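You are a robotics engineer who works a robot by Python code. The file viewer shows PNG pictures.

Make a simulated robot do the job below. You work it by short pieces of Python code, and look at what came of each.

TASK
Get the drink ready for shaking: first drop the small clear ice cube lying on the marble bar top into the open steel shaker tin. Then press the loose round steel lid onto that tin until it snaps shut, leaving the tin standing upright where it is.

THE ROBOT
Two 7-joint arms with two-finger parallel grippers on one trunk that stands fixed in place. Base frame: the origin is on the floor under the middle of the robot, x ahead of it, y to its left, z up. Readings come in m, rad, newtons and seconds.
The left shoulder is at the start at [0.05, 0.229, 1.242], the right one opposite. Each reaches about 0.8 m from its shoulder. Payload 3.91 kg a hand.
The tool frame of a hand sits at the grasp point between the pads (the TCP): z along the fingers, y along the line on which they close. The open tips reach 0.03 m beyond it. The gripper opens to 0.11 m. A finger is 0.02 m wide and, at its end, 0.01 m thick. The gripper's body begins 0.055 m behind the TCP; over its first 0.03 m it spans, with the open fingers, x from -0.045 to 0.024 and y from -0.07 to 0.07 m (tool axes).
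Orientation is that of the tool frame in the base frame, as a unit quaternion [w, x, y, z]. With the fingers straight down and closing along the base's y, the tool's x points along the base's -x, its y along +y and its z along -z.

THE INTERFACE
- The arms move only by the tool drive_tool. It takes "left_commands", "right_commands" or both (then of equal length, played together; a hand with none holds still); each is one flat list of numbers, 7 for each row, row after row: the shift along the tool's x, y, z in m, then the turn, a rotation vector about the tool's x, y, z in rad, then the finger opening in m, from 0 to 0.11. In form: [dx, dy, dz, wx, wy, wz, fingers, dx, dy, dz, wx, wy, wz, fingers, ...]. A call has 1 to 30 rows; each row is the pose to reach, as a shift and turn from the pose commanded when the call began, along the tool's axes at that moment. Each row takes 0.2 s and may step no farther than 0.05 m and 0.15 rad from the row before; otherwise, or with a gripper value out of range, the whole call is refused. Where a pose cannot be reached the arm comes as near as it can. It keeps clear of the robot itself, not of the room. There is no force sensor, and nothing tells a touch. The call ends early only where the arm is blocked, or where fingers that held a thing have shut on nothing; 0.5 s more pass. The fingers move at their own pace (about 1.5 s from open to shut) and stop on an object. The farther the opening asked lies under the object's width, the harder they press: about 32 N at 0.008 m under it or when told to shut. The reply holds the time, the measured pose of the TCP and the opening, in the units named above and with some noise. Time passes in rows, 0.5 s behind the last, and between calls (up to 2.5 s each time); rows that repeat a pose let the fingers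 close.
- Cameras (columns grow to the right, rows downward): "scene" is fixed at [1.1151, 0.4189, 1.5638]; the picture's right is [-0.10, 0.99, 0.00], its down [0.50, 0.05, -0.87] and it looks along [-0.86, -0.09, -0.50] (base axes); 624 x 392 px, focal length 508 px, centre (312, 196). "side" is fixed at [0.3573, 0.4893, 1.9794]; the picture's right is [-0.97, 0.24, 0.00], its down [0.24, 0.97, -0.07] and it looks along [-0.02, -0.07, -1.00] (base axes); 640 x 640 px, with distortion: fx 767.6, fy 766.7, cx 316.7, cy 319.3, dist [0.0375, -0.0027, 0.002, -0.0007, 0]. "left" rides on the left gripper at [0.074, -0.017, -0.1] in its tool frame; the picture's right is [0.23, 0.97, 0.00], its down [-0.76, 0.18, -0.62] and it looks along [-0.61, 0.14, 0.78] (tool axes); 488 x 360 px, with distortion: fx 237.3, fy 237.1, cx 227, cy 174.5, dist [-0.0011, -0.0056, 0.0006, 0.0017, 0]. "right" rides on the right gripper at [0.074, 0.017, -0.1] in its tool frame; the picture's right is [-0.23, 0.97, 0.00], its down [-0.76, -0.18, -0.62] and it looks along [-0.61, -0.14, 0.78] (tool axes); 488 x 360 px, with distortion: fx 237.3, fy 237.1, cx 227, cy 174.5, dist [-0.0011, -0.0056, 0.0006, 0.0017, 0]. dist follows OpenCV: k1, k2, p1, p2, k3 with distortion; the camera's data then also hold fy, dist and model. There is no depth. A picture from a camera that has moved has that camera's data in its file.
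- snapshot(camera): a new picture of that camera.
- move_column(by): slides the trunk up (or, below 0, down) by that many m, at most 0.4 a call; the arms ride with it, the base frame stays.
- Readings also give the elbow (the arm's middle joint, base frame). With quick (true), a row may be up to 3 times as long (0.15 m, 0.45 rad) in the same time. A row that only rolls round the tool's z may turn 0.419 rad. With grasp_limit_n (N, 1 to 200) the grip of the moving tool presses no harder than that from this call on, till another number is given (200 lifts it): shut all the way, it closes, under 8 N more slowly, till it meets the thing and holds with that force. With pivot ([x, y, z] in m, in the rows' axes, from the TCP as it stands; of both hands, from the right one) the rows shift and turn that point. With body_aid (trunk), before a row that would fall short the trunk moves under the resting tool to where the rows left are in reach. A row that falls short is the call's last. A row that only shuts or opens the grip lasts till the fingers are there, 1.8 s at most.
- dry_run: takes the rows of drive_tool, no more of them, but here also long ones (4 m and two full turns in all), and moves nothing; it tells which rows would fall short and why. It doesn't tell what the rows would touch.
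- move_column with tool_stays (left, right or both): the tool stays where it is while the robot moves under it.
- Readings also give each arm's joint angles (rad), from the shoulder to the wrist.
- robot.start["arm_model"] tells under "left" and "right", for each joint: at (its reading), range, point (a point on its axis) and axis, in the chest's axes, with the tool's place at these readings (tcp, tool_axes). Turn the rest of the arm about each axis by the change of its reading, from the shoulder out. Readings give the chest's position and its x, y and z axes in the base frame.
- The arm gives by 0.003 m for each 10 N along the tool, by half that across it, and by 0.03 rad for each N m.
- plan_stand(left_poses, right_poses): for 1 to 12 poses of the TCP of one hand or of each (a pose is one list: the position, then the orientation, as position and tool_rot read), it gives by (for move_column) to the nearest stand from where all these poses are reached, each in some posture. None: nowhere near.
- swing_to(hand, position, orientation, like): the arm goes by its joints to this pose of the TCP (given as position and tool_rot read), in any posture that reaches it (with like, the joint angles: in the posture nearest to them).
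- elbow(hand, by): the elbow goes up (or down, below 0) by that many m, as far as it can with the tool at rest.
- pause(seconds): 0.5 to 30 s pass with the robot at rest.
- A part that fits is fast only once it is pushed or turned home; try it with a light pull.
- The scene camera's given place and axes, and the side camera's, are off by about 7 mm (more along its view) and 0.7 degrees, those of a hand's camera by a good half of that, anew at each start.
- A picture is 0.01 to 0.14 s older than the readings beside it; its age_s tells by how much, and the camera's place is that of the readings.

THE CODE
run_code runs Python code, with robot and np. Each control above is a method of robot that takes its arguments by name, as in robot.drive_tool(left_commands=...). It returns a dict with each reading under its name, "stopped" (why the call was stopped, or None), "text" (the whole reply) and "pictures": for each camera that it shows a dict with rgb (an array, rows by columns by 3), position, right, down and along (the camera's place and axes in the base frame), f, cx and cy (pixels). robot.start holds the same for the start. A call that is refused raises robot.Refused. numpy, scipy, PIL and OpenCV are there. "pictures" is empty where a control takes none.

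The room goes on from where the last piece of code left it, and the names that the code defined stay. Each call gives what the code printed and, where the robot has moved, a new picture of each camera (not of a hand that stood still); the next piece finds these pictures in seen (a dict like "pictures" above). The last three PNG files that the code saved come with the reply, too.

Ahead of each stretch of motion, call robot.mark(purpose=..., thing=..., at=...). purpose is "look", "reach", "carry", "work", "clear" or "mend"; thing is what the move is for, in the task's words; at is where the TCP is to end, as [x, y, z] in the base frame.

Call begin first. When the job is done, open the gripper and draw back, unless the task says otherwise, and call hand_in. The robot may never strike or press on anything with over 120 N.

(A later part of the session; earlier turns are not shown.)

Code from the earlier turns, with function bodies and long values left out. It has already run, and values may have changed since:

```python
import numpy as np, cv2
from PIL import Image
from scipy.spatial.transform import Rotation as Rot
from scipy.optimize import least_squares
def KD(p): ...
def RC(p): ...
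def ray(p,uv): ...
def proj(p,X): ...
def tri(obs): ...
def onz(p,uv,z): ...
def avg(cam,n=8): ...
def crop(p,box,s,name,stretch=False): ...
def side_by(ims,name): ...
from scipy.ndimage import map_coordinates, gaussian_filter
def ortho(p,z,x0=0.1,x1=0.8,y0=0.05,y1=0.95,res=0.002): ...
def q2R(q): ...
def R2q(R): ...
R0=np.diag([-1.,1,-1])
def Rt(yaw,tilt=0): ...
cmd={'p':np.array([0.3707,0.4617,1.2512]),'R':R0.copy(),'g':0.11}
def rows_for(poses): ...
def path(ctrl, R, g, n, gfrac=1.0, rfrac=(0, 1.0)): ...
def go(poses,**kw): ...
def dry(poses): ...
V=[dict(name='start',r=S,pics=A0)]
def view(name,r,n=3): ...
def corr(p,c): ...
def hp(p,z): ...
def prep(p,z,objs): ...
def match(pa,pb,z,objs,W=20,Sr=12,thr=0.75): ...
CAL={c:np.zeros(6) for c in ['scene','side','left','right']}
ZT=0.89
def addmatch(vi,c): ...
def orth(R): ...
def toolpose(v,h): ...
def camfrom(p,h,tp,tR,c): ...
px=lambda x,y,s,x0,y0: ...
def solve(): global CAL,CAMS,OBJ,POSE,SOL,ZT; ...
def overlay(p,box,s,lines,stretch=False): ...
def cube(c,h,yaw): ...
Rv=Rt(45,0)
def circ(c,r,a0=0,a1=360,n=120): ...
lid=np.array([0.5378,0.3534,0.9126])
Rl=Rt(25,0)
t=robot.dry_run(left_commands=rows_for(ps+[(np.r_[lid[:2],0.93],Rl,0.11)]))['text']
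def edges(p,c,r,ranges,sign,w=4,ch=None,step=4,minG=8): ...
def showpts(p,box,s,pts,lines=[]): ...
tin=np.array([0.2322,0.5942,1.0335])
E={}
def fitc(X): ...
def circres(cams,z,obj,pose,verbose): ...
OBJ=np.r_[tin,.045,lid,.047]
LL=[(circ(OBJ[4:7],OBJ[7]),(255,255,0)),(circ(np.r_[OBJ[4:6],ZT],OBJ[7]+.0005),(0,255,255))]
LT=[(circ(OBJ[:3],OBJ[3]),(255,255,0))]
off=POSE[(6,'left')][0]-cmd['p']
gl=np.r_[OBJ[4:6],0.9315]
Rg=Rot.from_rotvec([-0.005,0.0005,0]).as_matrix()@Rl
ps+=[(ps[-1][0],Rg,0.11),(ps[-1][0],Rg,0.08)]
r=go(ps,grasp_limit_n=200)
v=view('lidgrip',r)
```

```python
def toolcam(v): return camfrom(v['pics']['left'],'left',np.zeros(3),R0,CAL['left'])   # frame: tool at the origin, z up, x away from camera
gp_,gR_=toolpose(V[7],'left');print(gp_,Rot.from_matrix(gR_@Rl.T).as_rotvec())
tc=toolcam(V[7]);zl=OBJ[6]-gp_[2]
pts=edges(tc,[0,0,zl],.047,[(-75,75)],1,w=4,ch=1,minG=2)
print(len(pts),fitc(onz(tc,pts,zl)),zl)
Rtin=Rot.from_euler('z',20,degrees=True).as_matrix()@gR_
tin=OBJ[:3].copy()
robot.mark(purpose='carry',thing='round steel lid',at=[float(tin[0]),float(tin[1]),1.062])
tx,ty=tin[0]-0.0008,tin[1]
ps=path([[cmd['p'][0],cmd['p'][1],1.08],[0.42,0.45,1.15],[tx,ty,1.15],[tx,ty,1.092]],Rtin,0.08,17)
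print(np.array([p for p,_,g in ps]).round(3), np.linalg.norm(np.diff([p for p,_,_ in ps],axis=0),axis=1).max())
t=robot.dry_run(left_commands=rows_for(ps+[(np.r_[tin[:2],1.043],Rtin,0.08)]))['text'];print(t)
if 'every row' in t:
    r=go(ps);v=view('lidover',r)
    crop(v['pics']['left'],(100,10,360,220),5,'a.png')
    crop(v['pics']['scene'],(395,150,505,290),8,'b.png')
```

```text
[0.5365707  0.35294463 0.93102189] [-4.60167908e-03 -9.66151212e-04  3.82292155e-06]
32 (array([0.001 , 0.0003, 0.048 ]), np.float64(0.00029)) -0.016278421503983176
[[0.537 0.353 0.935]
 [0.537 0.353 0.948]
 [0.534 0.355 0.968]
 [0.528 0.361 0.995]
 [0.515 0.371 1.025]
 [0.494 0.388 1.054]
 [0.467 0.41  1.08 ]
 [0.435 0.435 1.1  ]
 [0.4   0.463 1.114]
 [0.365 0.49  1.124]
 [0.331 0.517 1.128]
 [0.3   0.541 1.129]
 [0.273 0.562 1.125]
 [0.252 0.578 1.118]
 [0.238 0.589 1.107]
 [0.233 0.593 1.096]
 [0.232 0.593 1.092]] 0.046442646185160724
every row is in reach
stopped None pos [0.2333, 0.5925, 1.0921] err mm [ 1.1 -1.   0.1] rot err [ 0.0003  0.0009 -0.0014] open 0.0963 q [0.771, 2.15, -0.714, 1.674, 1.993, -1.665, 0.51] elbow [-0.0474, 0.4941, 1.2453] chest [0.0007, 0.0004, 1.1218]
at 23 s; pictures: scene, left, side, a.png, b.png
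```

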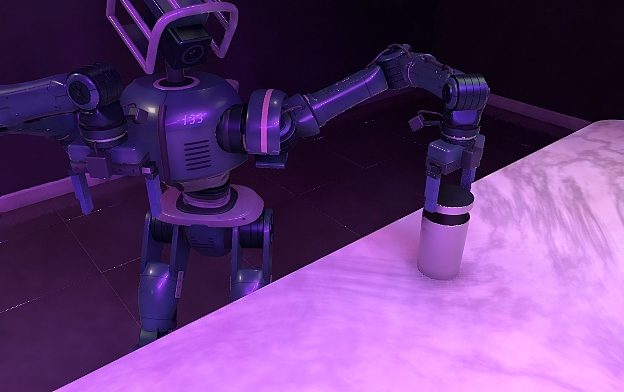

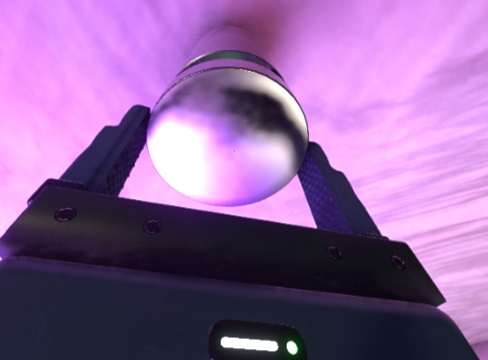

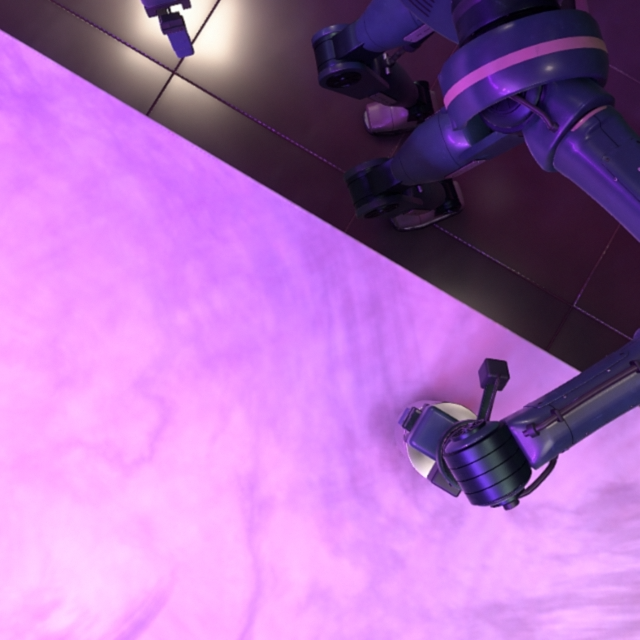

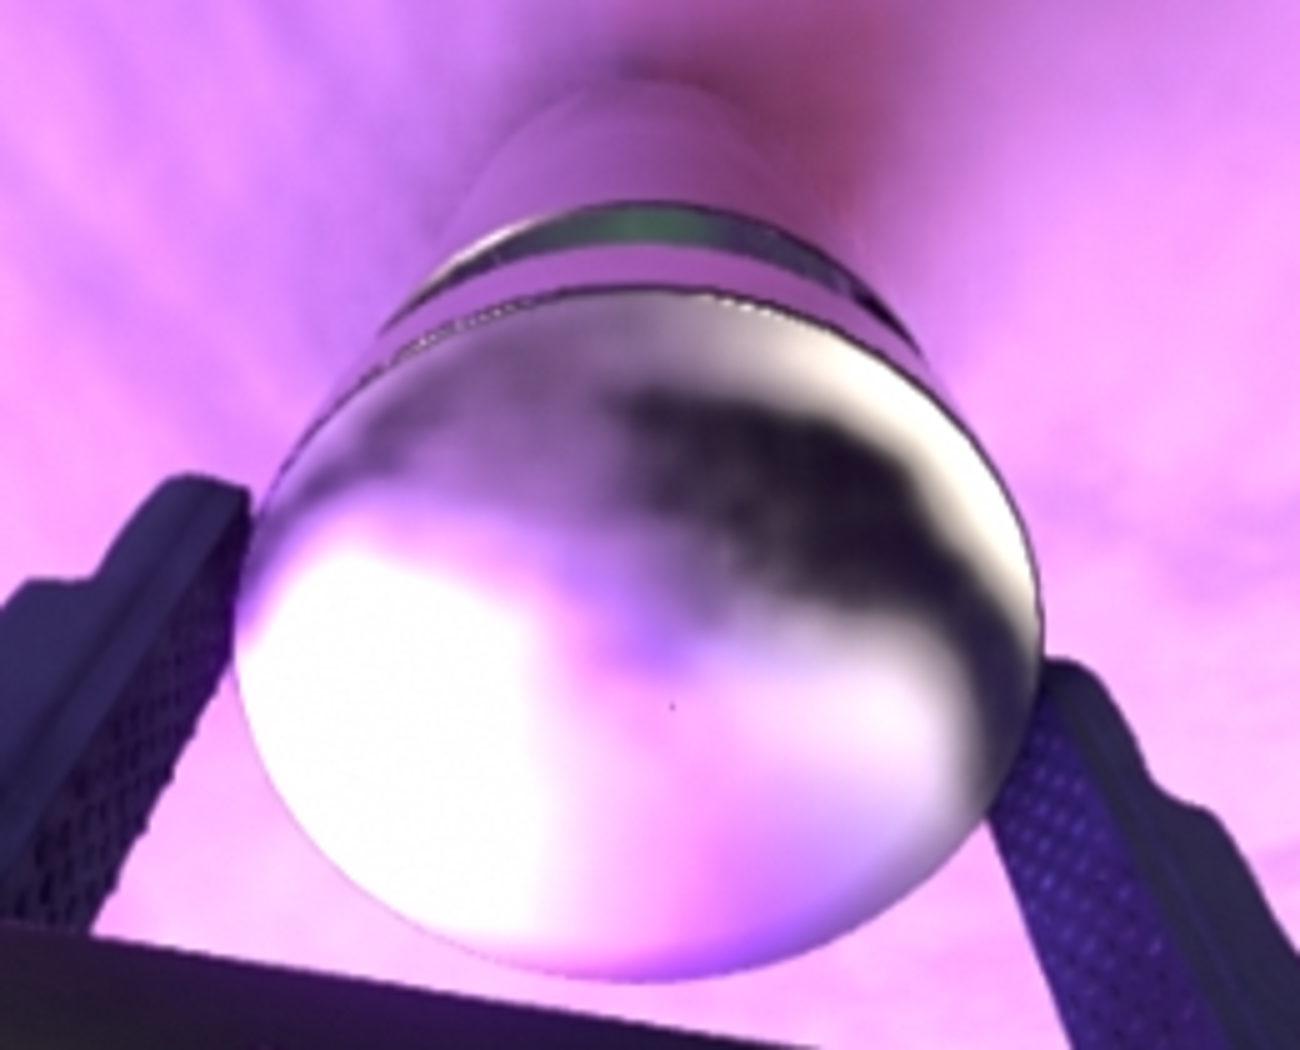

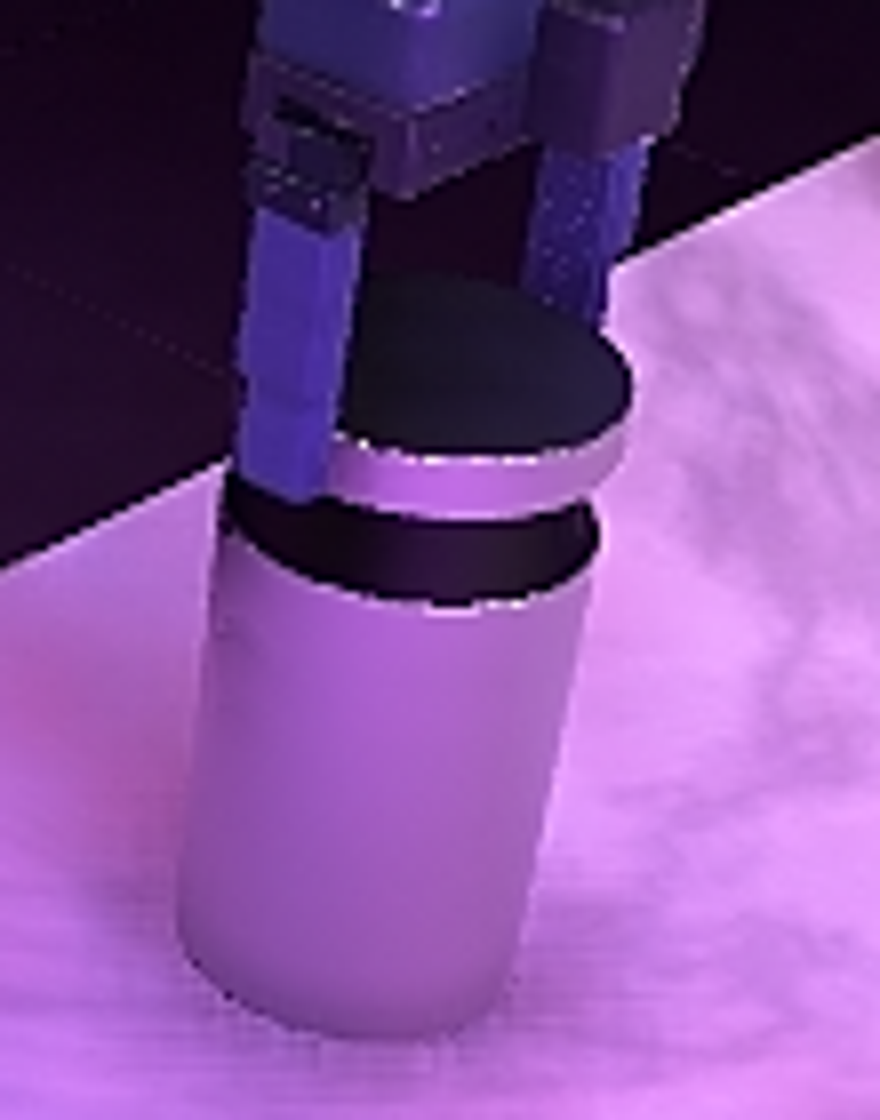

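```python
addmatch(8,'left')
# near rim's outer edge (dark line to purple wall), used alike in three views
E2={}
for vi in(4,5,8):
    tp,tR=toolpose(V[vi],'left');c=camfrom(V[vi]['pics']['left'],'left',tp,tR,CAL['left'])
    E2[vi]=edges(c,tin,.0455,[(183,248)],1,w=3,ch=2,step=2.5)
def nearres(cams,z,obj,pose,verbose):
    o=[]
    for vi,pts in E2.items():
        X=onz(cams[(vi,'left')],pts,obj[2]);e=np.linalg.norm(X[:,:2]-obj[:2],axis=1)-obj[8]
        if verbose:print('near',vi,len(pts),(e*1e3).round(1))
        o.append(e/0.0004)
    return np.concatenate(o)
EXTRA=[circres,nearres];OBJ=np.r_[OBJ[:8],0.0457];solve()
tin=OBJ[:3].copy()
tp,tR=POSE[(8,'left')];print('tool',tp,(tp-cmd['p'])*1e3,Rot.from_matrix(tR@Rv.T).as_rotvec())
c8=CAMS[(8,'left')];ztop=tp[2]+zl
pf=edges(c8,np.r_[tp[:2],ztop],.0475,[(40,115)],1,w=4,ch=1,minG=4)
pn=edges(c8,np.r_[tp[:2],ztop],.0475,[(150,300)],1,w=3,ch=2,minG=4)
for dz in(0,-.001):print(fitc(onz(c8,np.vstack([pf,pn]),ztop+dz)))
f=fitc(onz(c8,np.vstack([pf,pn]),ztop))[0]
LL=[(circ([f[0],f[1],ztop],f[2]),(255,255,0)),(circ([f[0],f[1],ztop-.0158],f[2]),(0,255,255)),(circ(tin,OBJ[8]),(255,0,0))]
showpts(c8,(135,35,320,215),7,np.vstack([pf,pn,E2[8]]),LL).save('a.png')
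side_by([overlay(CAMS[(8,'scene')],(410,175,485,235),10,LL),overlay(CAMS[(8,'side')],(395,392,495,492),8,LL)],'b.png')
```

```text
8 left 5
(0, 'left') 44 rms mm [1.21 0.89] [0.06 0.13]
(1, 'left') 27 rms mm [0.79 0.73] [-0.08  0.1 ]
(2, 'left') 10 rms mm [0.54 0.87] [-0.19 -0.12]
(0, 'scene') 46 rms mm [0.64 0.74] [-0.08 -0.06]
(0, 'right') 9 rms mm [0.91 0.84] [-0.35 -0.32]
(1, 'right') 7 rms mm [0.63 1.33] [0.16 0.01]
(4, 'left') 8 rms mm [0.74 1.06] [-0.08 -0.35]
(5, 'left') 1 rms mm [0. 0.] [0.57 0.11]
(6, 'left') 2 rms mm [0.03 0.75] [ 0.49 -0.58]
(8, 'left') 5 rms mm [0.56 0.3 ] [ 0.36 -0.07]
0 left left [0.0095, -0.055, 0.0298] [0.9 0.4]
2 left left [0.0095, -0.03, 0.0298] [1.2 0.1]
2 left left [0.0095, 0.03, 0.0298] [-1.2 -0.2]
2 left left [-0.0095, 0.03, 0.0298] [-0.9 -0.2]
0 scene left [-0.01, -0.06, 0.03] [ 0.5 -0.8]
0 scene right [-0.01, 0.06, 0.03] [-1.4 -0.2]
tin 4 left 30 -0.14 0.77 (array([0.2334, 0.5939, 0.0445]), np.float64(0.0007))
tin 5 left 18 0.16 0.38 (array([0.2321, 0.5925, 0.0448]), np.float64(0.00028))
tin 0 side 51 0.03 0.35 (array([0.2331, 0.5934, 0.0449]), np.float64(0.00035))
tin 0 scene 61 0.06 0.72 (array([0.2332, 0.5935, 0.045 ]), np.float64(0.00073))
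lid 6 left 46 -0.01 0.23 (array([0.5379, 0.3534, 0.0465]), np.float64(0.00024))
lid 0 left 63 0.18 0.49 (array([0.538 , 0.354 , 0.0466]), np.float64(0.00034))
lid 1 left 48 0.09 0.3 (array([0.5377, 0.3531, 0.0469]), np.float64(0.00029))
lid 0 right 90 -0.55 0.46 (array([0.5376, 0.3531, 0.0462]), np.float64(0.00038))
lid 0 side 41 0.04 0.23 (array([0.538 , 0.3535, 0.0465]), np.float64(0.0002))
lid 0 scene 46 0.28 0.25 (array([0.5381, 0.3533, 0.0471]), np.float64(0.00021))
near 4 27 [ 0.   0.   0.1  0.1  0.2  0.1  0.2  0.3  0.3 -1.5 -1.4 -1.4 -1.4  0.3
  0.1  0.2  0.2  0.2  0.2  0.3  0.2  0.1  0.1  0.1  0.1 -0.1 -0.1]
near 5 26 [-0.1 -0.1 -0.  -0.  -0.  -0.  -0.1 -0.   0.   0.   0.1  0.   0.   0.
  0.   0.1  0.1 -0.   0.   0.1  0.   0.   0.  -0.1 -0.1 -0.7]
near 8 27 [ 0.   0.   0.  -0.1 -0.2 -0.2 -0.2 -0.1 -0.  -0.  -0.1  0.1 -0.   0.
  0.2  0.1  0.   0.1 -0.  -0.1  0.1  0.   0.   0.1  0.  -0.1  0. ]
ZT 0.8989391950765193 0.0005608789016822528
OBJ [0.233  0.5934 1.0345 0.0448 0.5378 0.3534 0.9148 0.0467 0.0456] [0.0004 0.0004 0.0005 0.0001 0.0005 0.0004 0.0006 0.0001 0.0003]
scene [-0.0007 -0.0025  0.0036  0.0045  0.0005  0.0009] [0.0015 0.0011 0.0011 0.0012 0.0016 0.0009]
side [-0.0072 -0.0061  0.0047  0.0007  0.003   0.0036] [0.0023 0.002  0.001  0.0019 0.0022 0.0011]
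left [ 0.0001  0.001  -0.0013 -0.0014 -0.0018 -0.0008] [0.0003 0.0003 0.0004 0.0016 0.0014 0.0012]
right [ 0.0014 -0.0001  0.0027 -0.0006  0.0076  0.0041] [0.0004 0.0004 0.0005 0.002  0.0018 0.0015]
tool [0.23305166 0.5927667  1.09258398] [ 0.87956385 -0.68630352  0.58397748] [-0.00468614 -0.00212254 -0.0009444 ]
(array([0.2338, 0.5933, 0.0471]), np.float64(0.0003))
(array([0.2341, 0.5939, 0.0475]), np.float64(0.0003))
at 23 s; pictures: a.png, b.png
```

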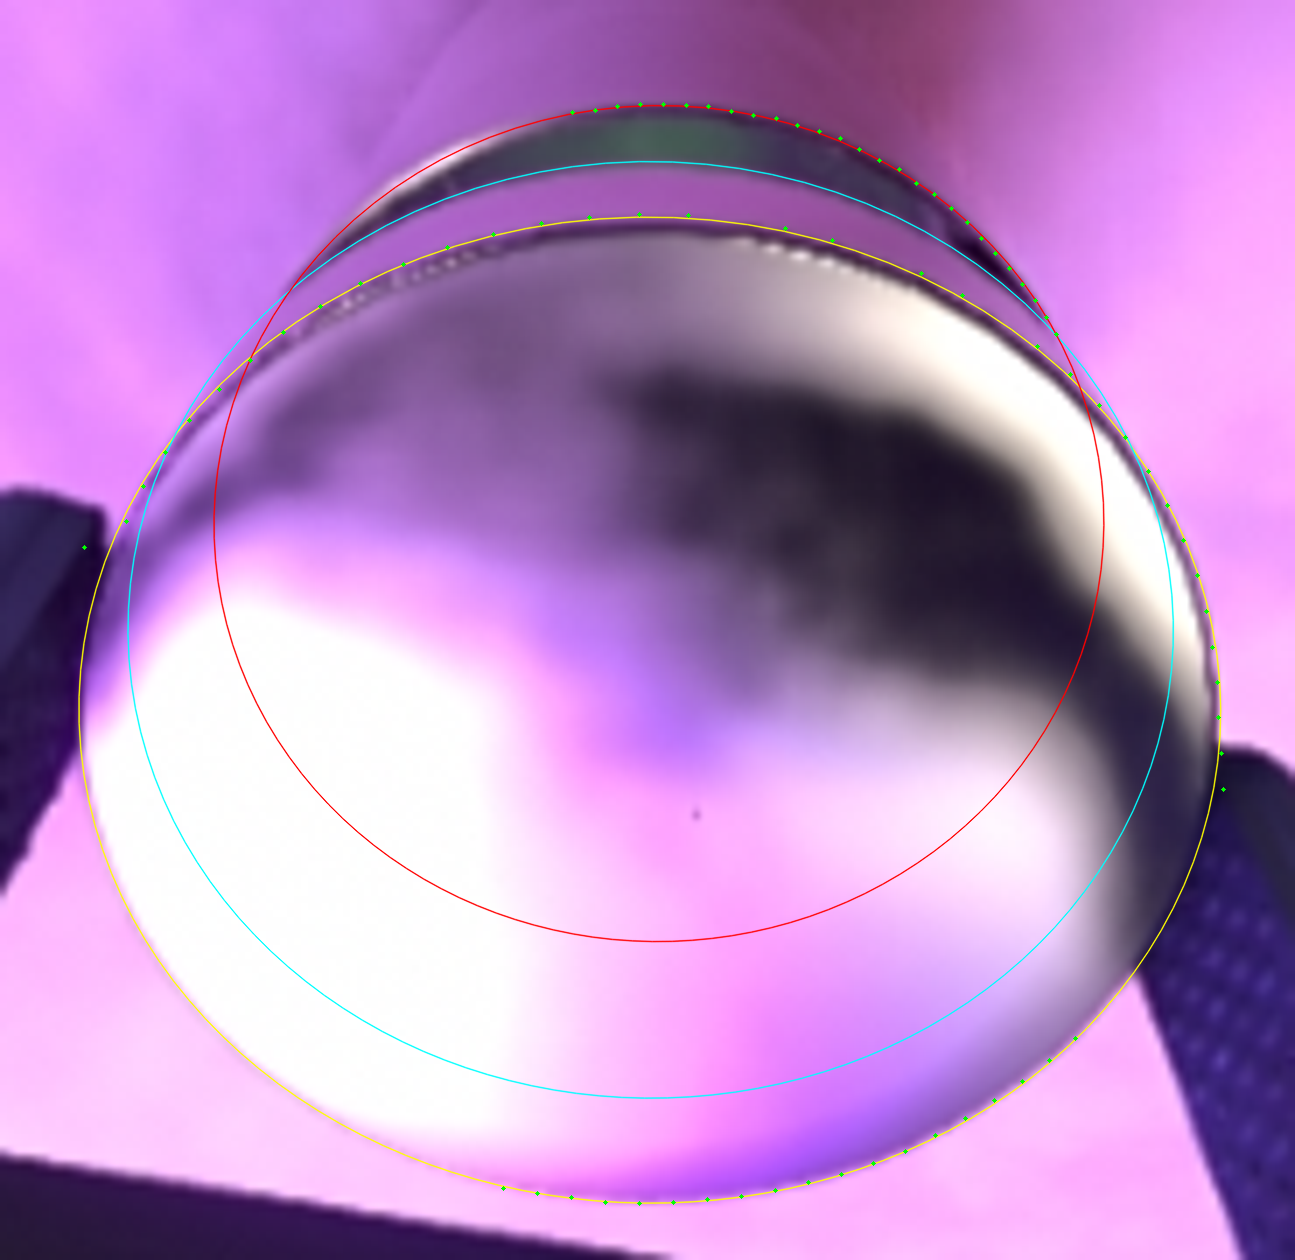

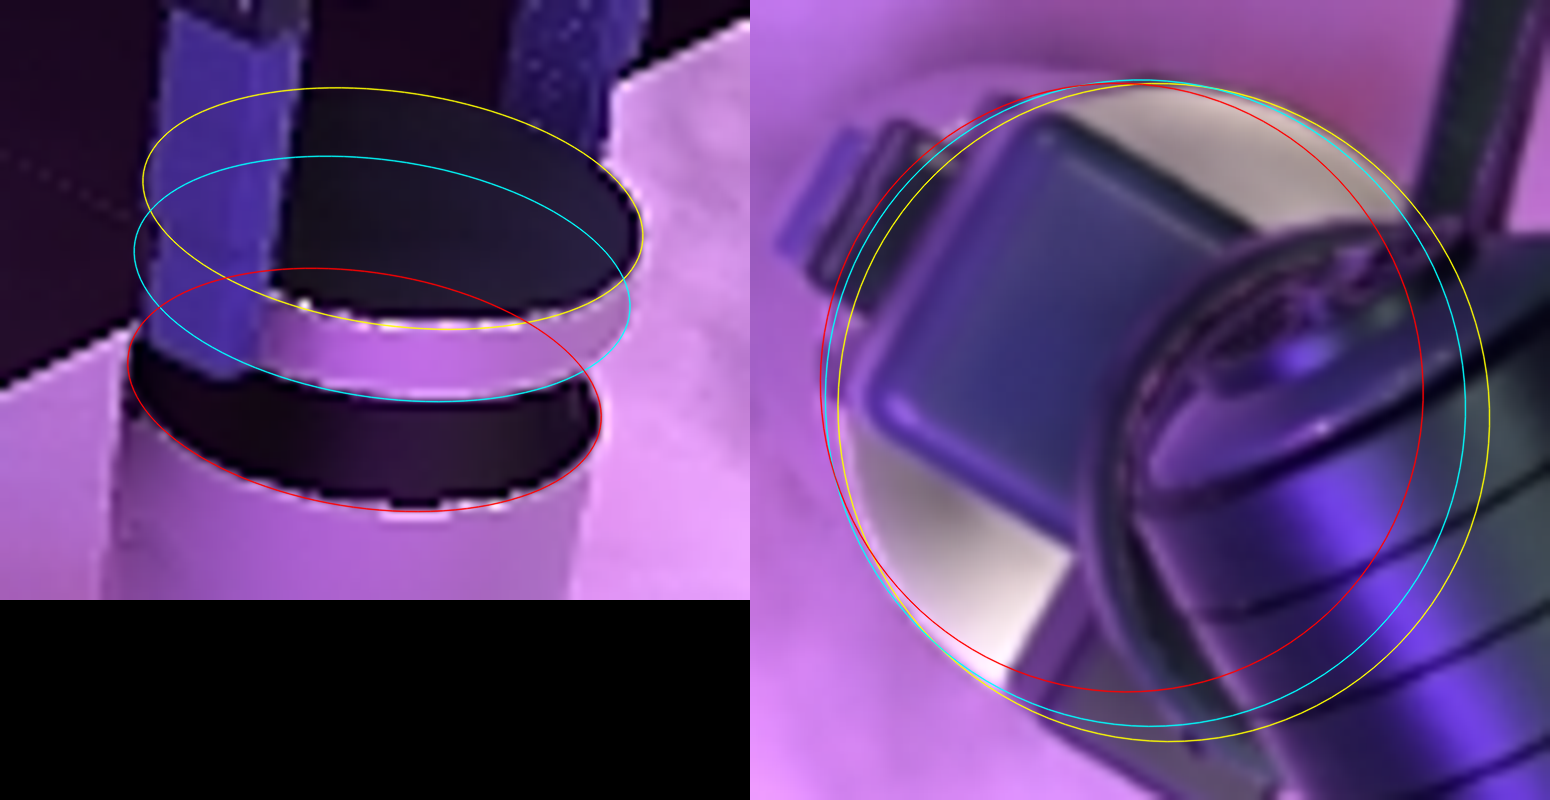

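```python
seat=np.array([0.2310,0.5936,1.057])
robot.mark(purpose='carry',thing='round steel lid',at=[0.2322,0.5929,1.057])
ps=path([np.r_[seat[:2],1.085],np.r_[seat[:2],1.075],seat],Rtin,0.08,8)
r=go(ps);v=view('lidset',r)
def report(v):
    tp,tR=toolpose(v,'left');print('tool',tp.round(4),((tp-v['cmd']['p'])*1e3).round(1),Rot.from_matrix(tR@Rv.T).as_rotvec().round(4))
    tc=toolcam(v)
    pf=edges(tc,[0.001,0,zl],.0475,[(-10,70)],1,w=6,ch=1,minG=4);pn=edges(tc,[0.001,0,zl],.0475,[(110,250)],1,w=4,ch=2,minG=4)
    print('lid in tool',fitc(onz(tc,np.vstack([pf,pn]),zl)))
    LL=[(circ([.0009,0,zl],.0471),(255,255,0)),(circ([.0009,0,zl-.0158],.0471),(0,255,255))]
    overlay(tc,(120,10,340,220),5,LL).save('a.png')
    sc=dict(CAMS[(0,'scene')],rgb=v['pics']['scene']['rgb'])
    L2=[(circ(tin,.0456,-100,80),(255,0,0)),(circ(np.r_[tin[:2],ZT],.0435,-100,80),(0,255,0))]
    side_by([overlay(sc,(405,180,485,290),9,L2),crop(sc,(405,180,485,290),9,None)],'b.png')
report(V[8]);report(v)
```

```text
stopped None pos [0.2321, 0.5944, 1.0641] err mm [1.1 0.8 7.1] rot err [-0.0033 -0.0113  0.005 ] open 0.0963 q [0.812, 2.147, -0.82, 1.717, 1.974, -1.578, 0.515] elbow [-0.055, 0.4966, 1.2407] chest [-0.0009, -0.0003, 1.1231]
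tool [0.2333 0.5927 1.0927] [ 1.1 -0.8  0.7] [-0.0044 -0.0017 -0.0007]
lid in tool (array([ 0.0011, -0.    ,  0.0471]), np.float64(0.00015))
tool [0.2319 0.5941 1.0638] [0.9 0.5 6.8] [-0.0069 -0.0129  0.0044]
lid in tool (array([0.0013, 0.0003, 0.0473]), np.float64(0.00027))
at 25 s; pictures: scene, left, side, a.png, b.png
```

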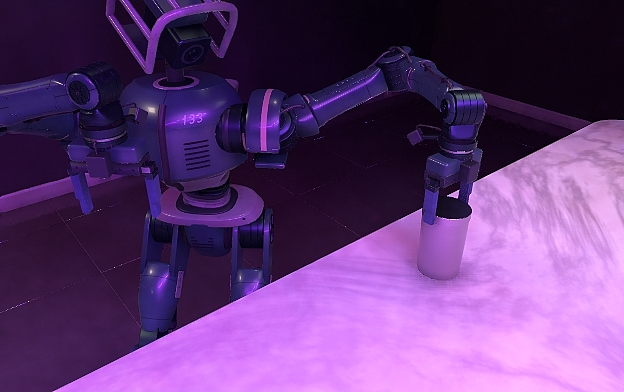

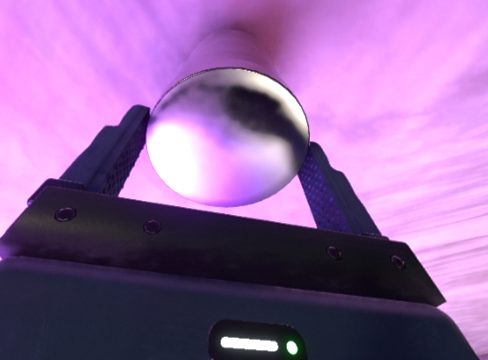

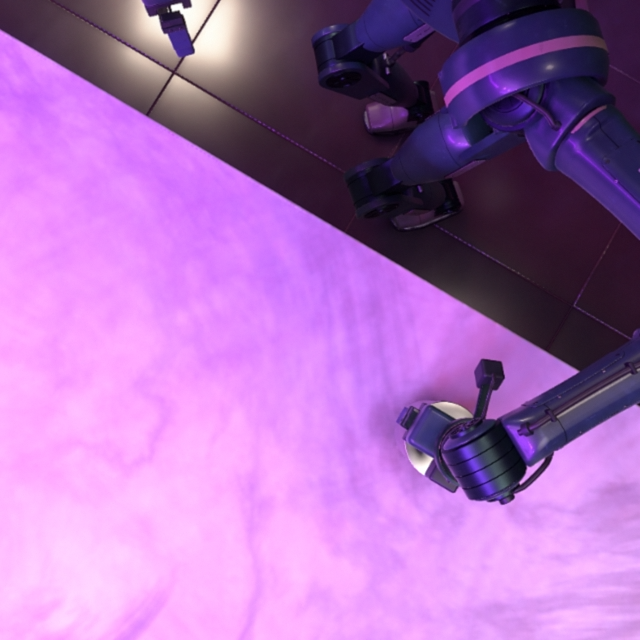

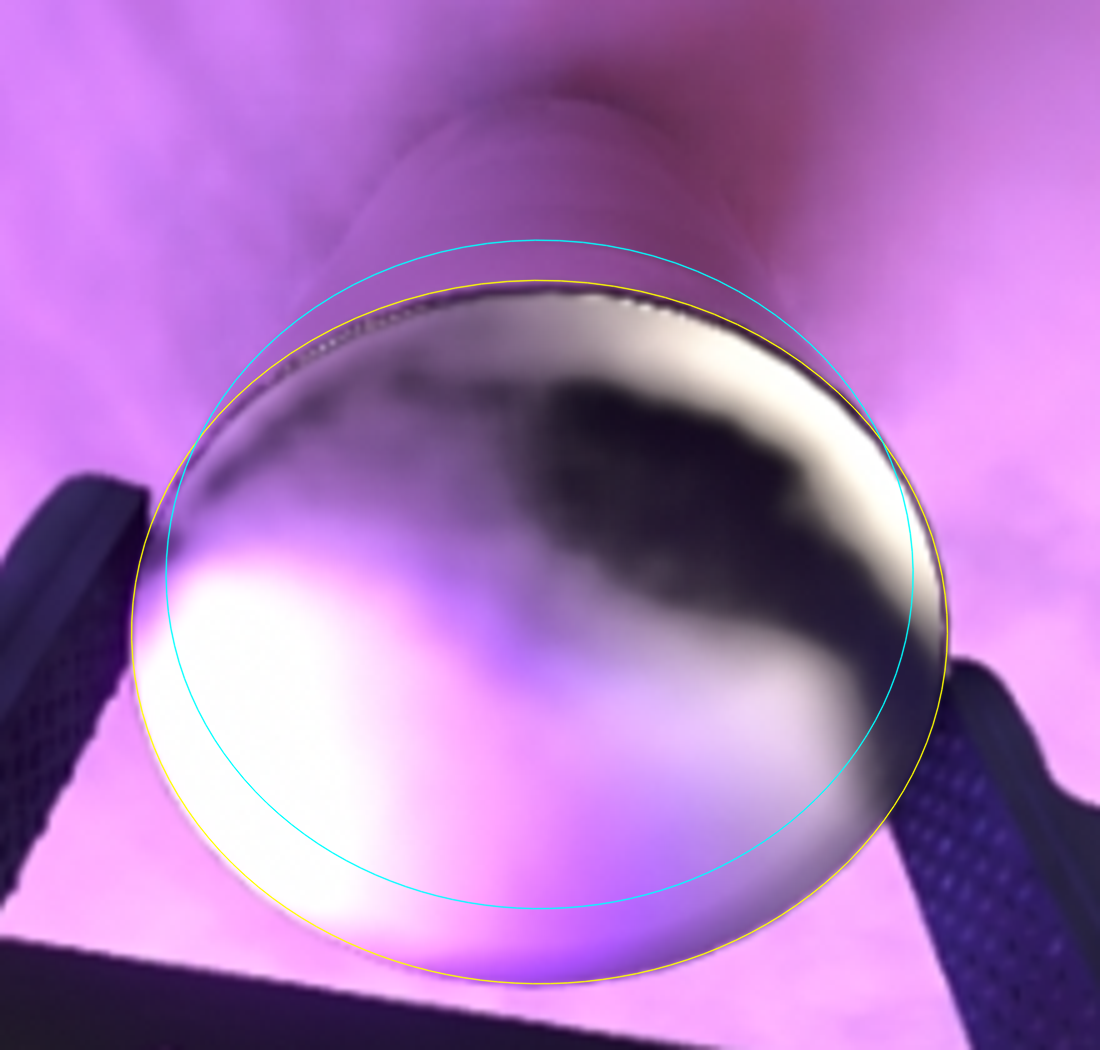

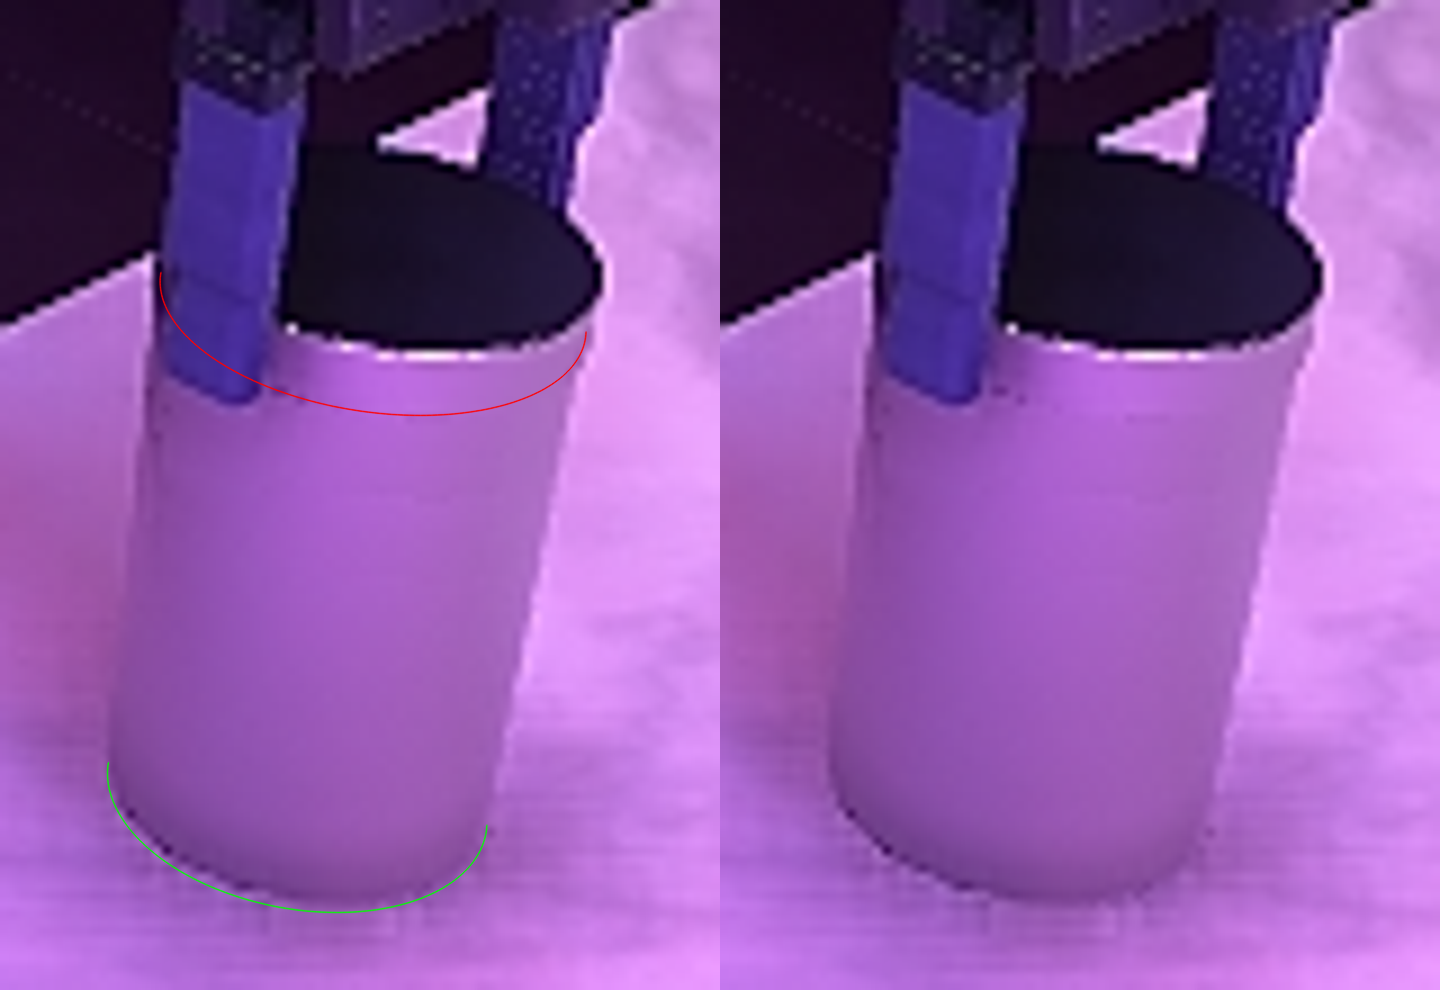

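```python
robot.mark(purpose='work',thing='round steel lid',at=[0.2322,0.5932,1.052])
Rp=Rot.from_rotvec([0.002,0.008,0]).as_matrix()@Rtin
ps=path([[0.2310,0.5932,1.046]],Rp,0.08,6)
r=go(ps);v=view('press',r);report(v)
```

```text
stopped None pos [0.2311, 0.5934, 1.0538] err mm [0.1 0.2 7.8] rot err [ 0.0069 -0.0121  0.0049] open 0.0962 q [0.812, 2.145, -0.845, 1.735, 1.955, -1.552, 0.524] elbow [-0.0574, 0.4947, 1.2381] chest [-0.0005, -0.0001, 1.123]
tool [0.2309 0.5935 1.0536] [-0.1  0.3  7.6] [ 0.0053 -0.0061  0.0051]
lid in tool (array([0.0026, 0.0002, 0.049 ]), np.float64(0.00098))
at 26 s; pictures: scene, left, side, a.png, b.png
```

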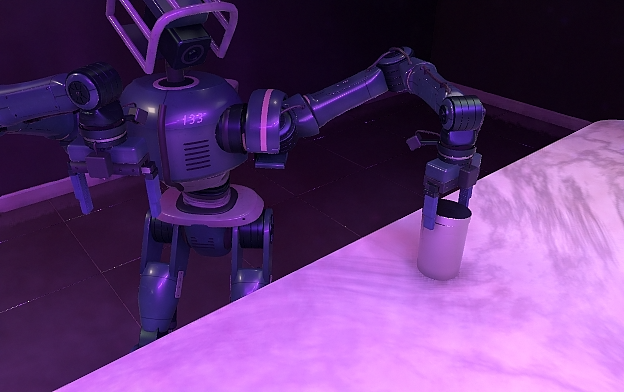

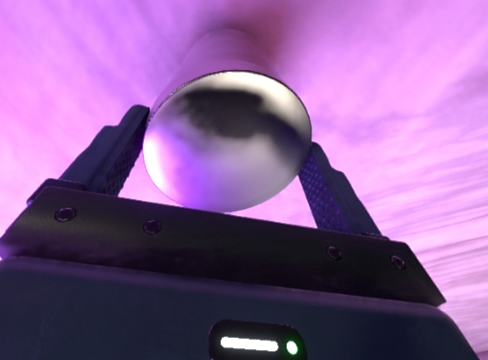

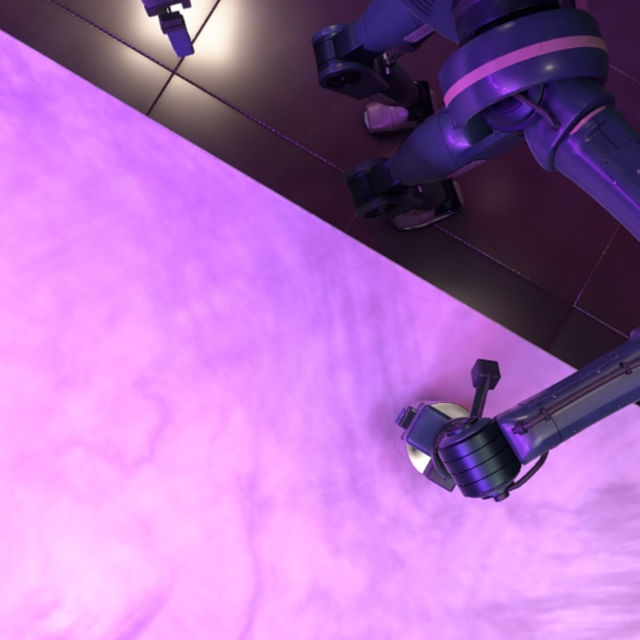

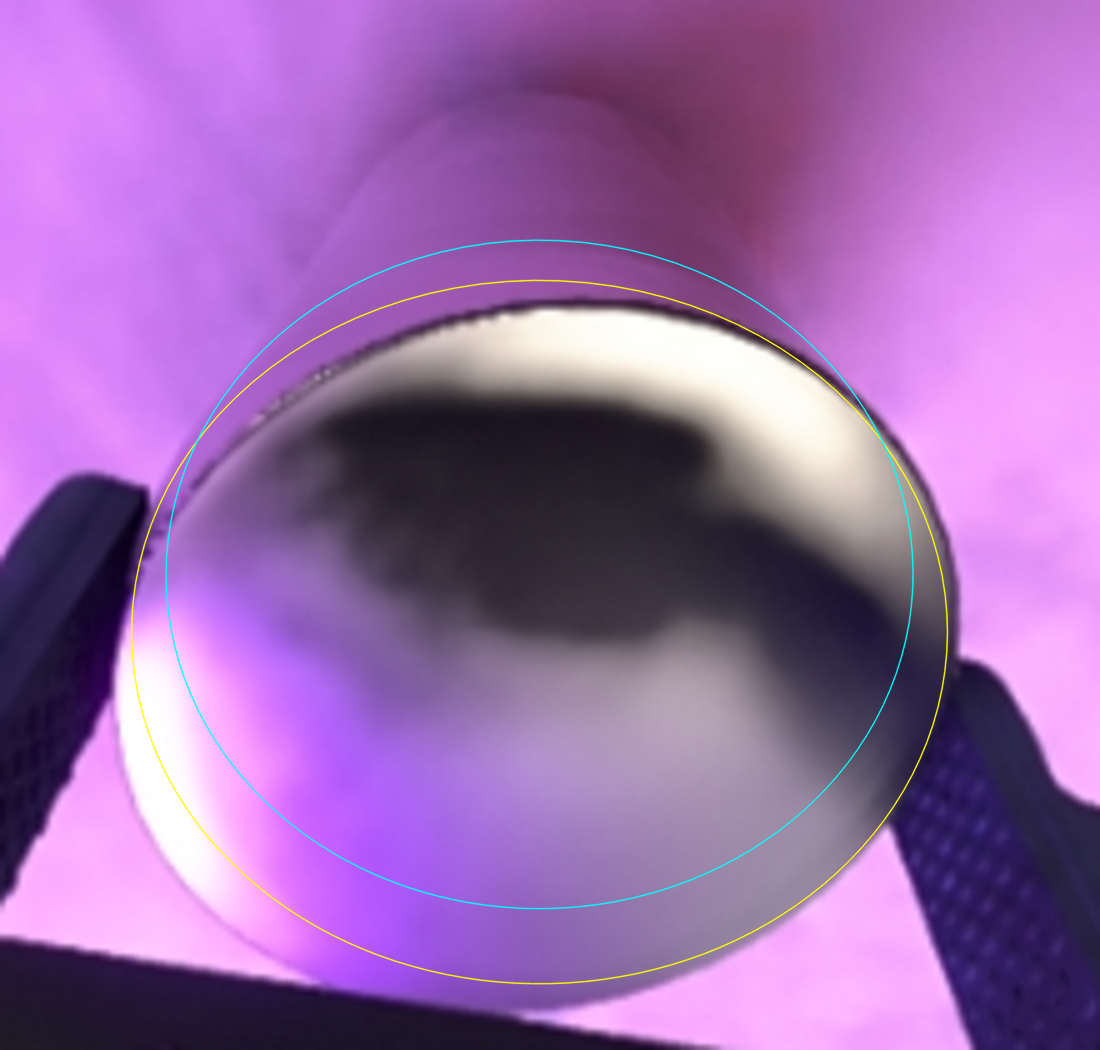

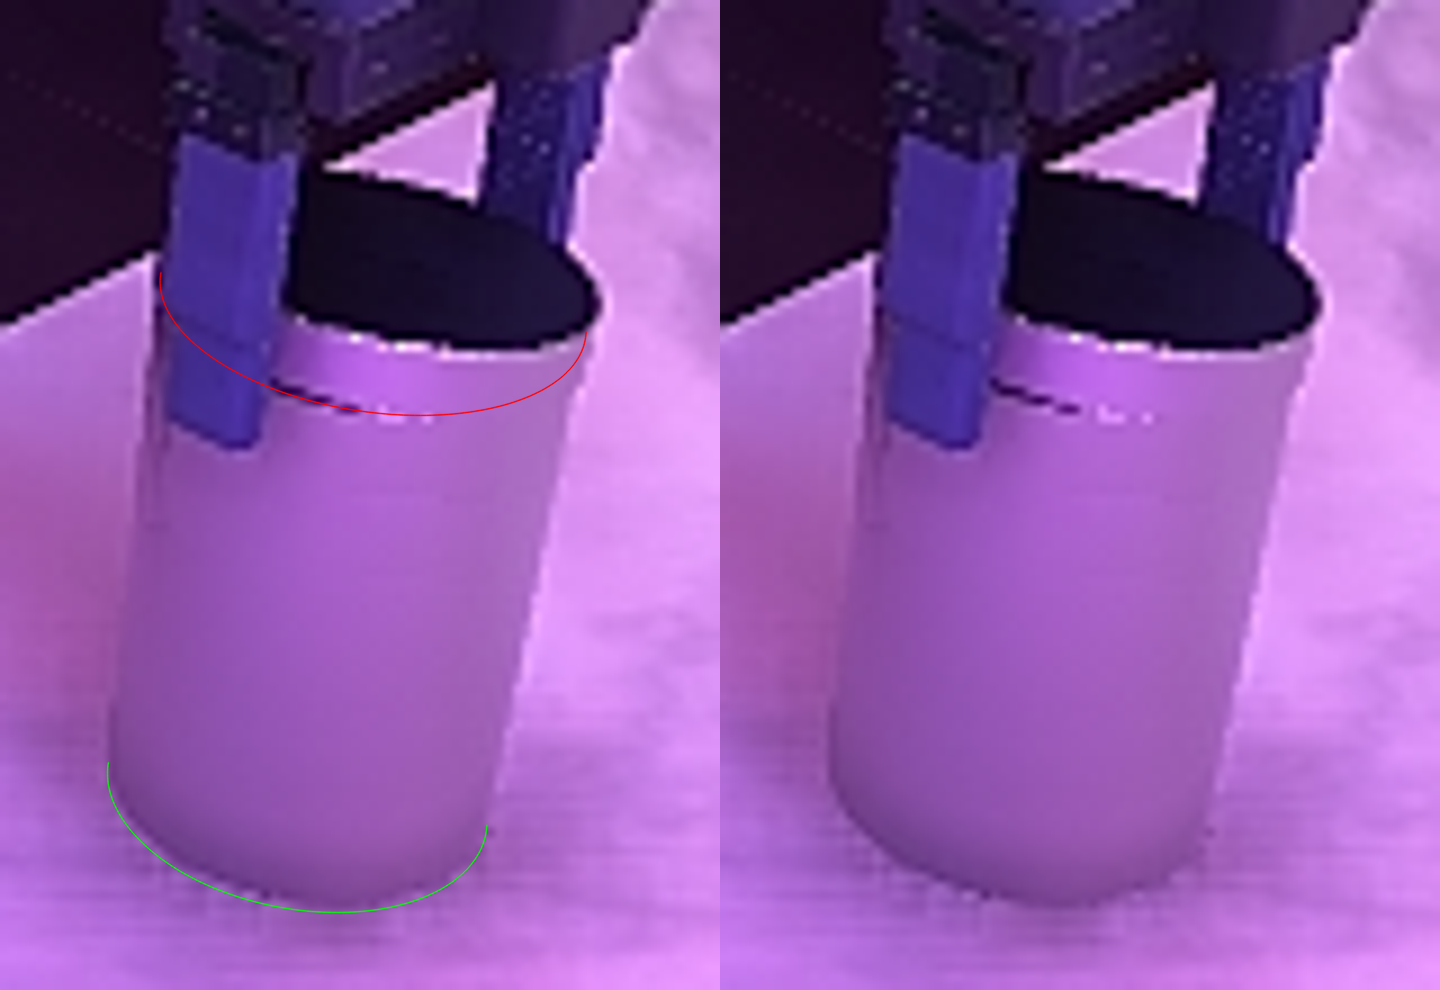

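```python
def circ3(c,n2,r,a0=0,a1=360,n=120,dz=0):
    R=Rot.from_rotvec([n2[0],n2[1],0]).as_matrix()
    return circ([0,0,dz],r,a0,a1,n)@R.T+c
def edges3(p,c,n2,r,ranges,sign,w=4,ch=None,step=4,minG=4):
    R=Rot.from_rotvec([n2[0],n2[1],0]).as_matrix()
    q=dict(p);q['position']=R.T@(p['position']-c);q['right'],q['down'],q['along']=RC(p)@R
    return edges(q,np.zeros(3),r,ranges,sign,w,ch,step,minG)
def res3(p,pts,c,n2,r):
    n=Rot.from_rotvec([n2[0],n2[1],0]).as_matrix()[:,2];d=ray(p,pts)
    X=p['position']+d*(((c-p['position'])@n)/(d@n))[:,None]
    return np.linalg.norm(X-c,axis=1)-r
def lidtool(v,x0,ws=(5,3,2.5)):
    tc=toolcam(v);x=np.array(x0,float)
    for w in ws:
        pts=np.vstack([edges3(tc,x[:3],x[3:],.0471,[(-75,75)],1,w=w,ch=1,minG=2.5),edges3(tc,x[:3],x[3:],.0471,[(105,250)],1,w=w,ch=2)])
        # leave out what the gripper's body hides
        pts=pts[pts[:,1]<187+(pts[:,0]-50)*0.149-4]
        f=least_squares(lambda x:res3(tc,pts,x[:3],x[3:],.0471),x,loss='cauchy',f_scale=.0002,x_scale=[.001]*3+[.02]*2);x=f.x
    print(v['name'],'lid in tool',x.round(4),len(pts),np.median(abs(f.fun)).round(5))
    return x,pts,tc
man=np.array([px(x,y,5,120,10) for x,y in [(590,298),(740,324),(880,420),(958,600),(860,860),(700,970),(300,978),(160,850),(112,700),(250,425),(400,335)]])
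tc=toolcam(V[10]);x10=least_squares(lambda x:res3(tc,man,x[:3],x[3:],.0471),[0,0,zl,0,0],x_scale=[.001]*3+[.02]*2).x;print(x10)
ims=[];ims2=[];ims3=[]
for vi in(9,10):addmatch(vi,'left')
import io,contextlib
with contextlib.redirect_stdout(io.StringIO()): solve()
LW={}
for vi,x0 in[(7,[0.001,0,zl,0,0]),(8,[0.001,0,zl,0,0]),(9,[0.001,0,zl,0,0]),(10,x10)]:
    x,pts,tc=lidtool(V[vi],x0);tp,tR=POSE[(vi,'left')];Rw=tR@R0.T
    c=tp+Rw@x[:3];n=Rw@Rot.from_rotvec([x[3],x[4],0]).as_matrix()[:,2];n2=[-n[1],n[0]];LW[vi]=(c,n)
    print('  tool',tp.round(4),'world top',c.round(4),'n',n.round(3),'bottom',(c-n*.0158).round(4))
    LL=[(circ3(c,n2,.0471),(255,255,0)),(circ3(c,n2,.0471,dz=-.0158),(0,255,255)),(circ(tin,.0456),(255,0,0))]
    if vi>=9:
        ims.append(showpts(CAMS[(vi,'left')],(135,20,320,220),4,pts,LL+[(circ(np.r_[tin[:2],ZT],.0425),(0,255,0))]));ims2.append(overlay(CAMS[(vi,'scene')],(412,185,482,240),11,LL));ims3.append(overlay(CAMS[(vi,'side')],(395,392,490,487),8,LL))
print(OBJ)
side_by(ims,'a.png');side_by(ims2,'b.png');side_by(ims3,'c.png')
```

```text
[ 7.55841954e-06  1.64981582e-03 -8.88703967e-03 -1.64132517e-01
 -1.23380239e-02]
9 left 6
10 left 5
lidgrip lid in tool [-0.0005  0.0011 -0.0124 -0.0261  0.0359] 44 0.00016
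  tool [0.5366 0.3529 0.931 ] world top [0.5357 0.3536 0.9186] n [0.02  0.043 0.999] bottom [0.5353 0.3529 0.9028]
lidover lid in tool [ 0.0008 -0.0004 -0.0151 -0.0132  0.0089] 68 9e-05
  tool [0.2329 0.5928 1.0926] world top [0.2337 0.593  1.0775] n [-0.005  0.02   1.   ] bottom [0.2338 0.5927 1.0617]
lidset lid in tool [ 0.0008  0.0003 -0.015  -0.0276  0.0003] 64 8e-05
  tool [0.2318 0.5938 1.0636] world top [0.2323 0.5944 1.0485] n [-0.032  0.027  0.999] bottom [0.2329 0.594  1.0328]
press lid in tool [-0.0003  0.0012 -0.0081 -0.1632 -0.0003] 56 5e-05
  tool [0.232  0.5938 1.0536] world top [0.231  0.5945 1.0455] n [-0.122  0.109  0.987] bottom [0.2329 0.5927 1.0299]
[0.23281605 0.59336343 1.03456426 0.0448087  0.53762467 0.35337459
 0.91476367 0.0466836  0.04561456]
at 26 s; pictures: a.png, b.png, c.png
```

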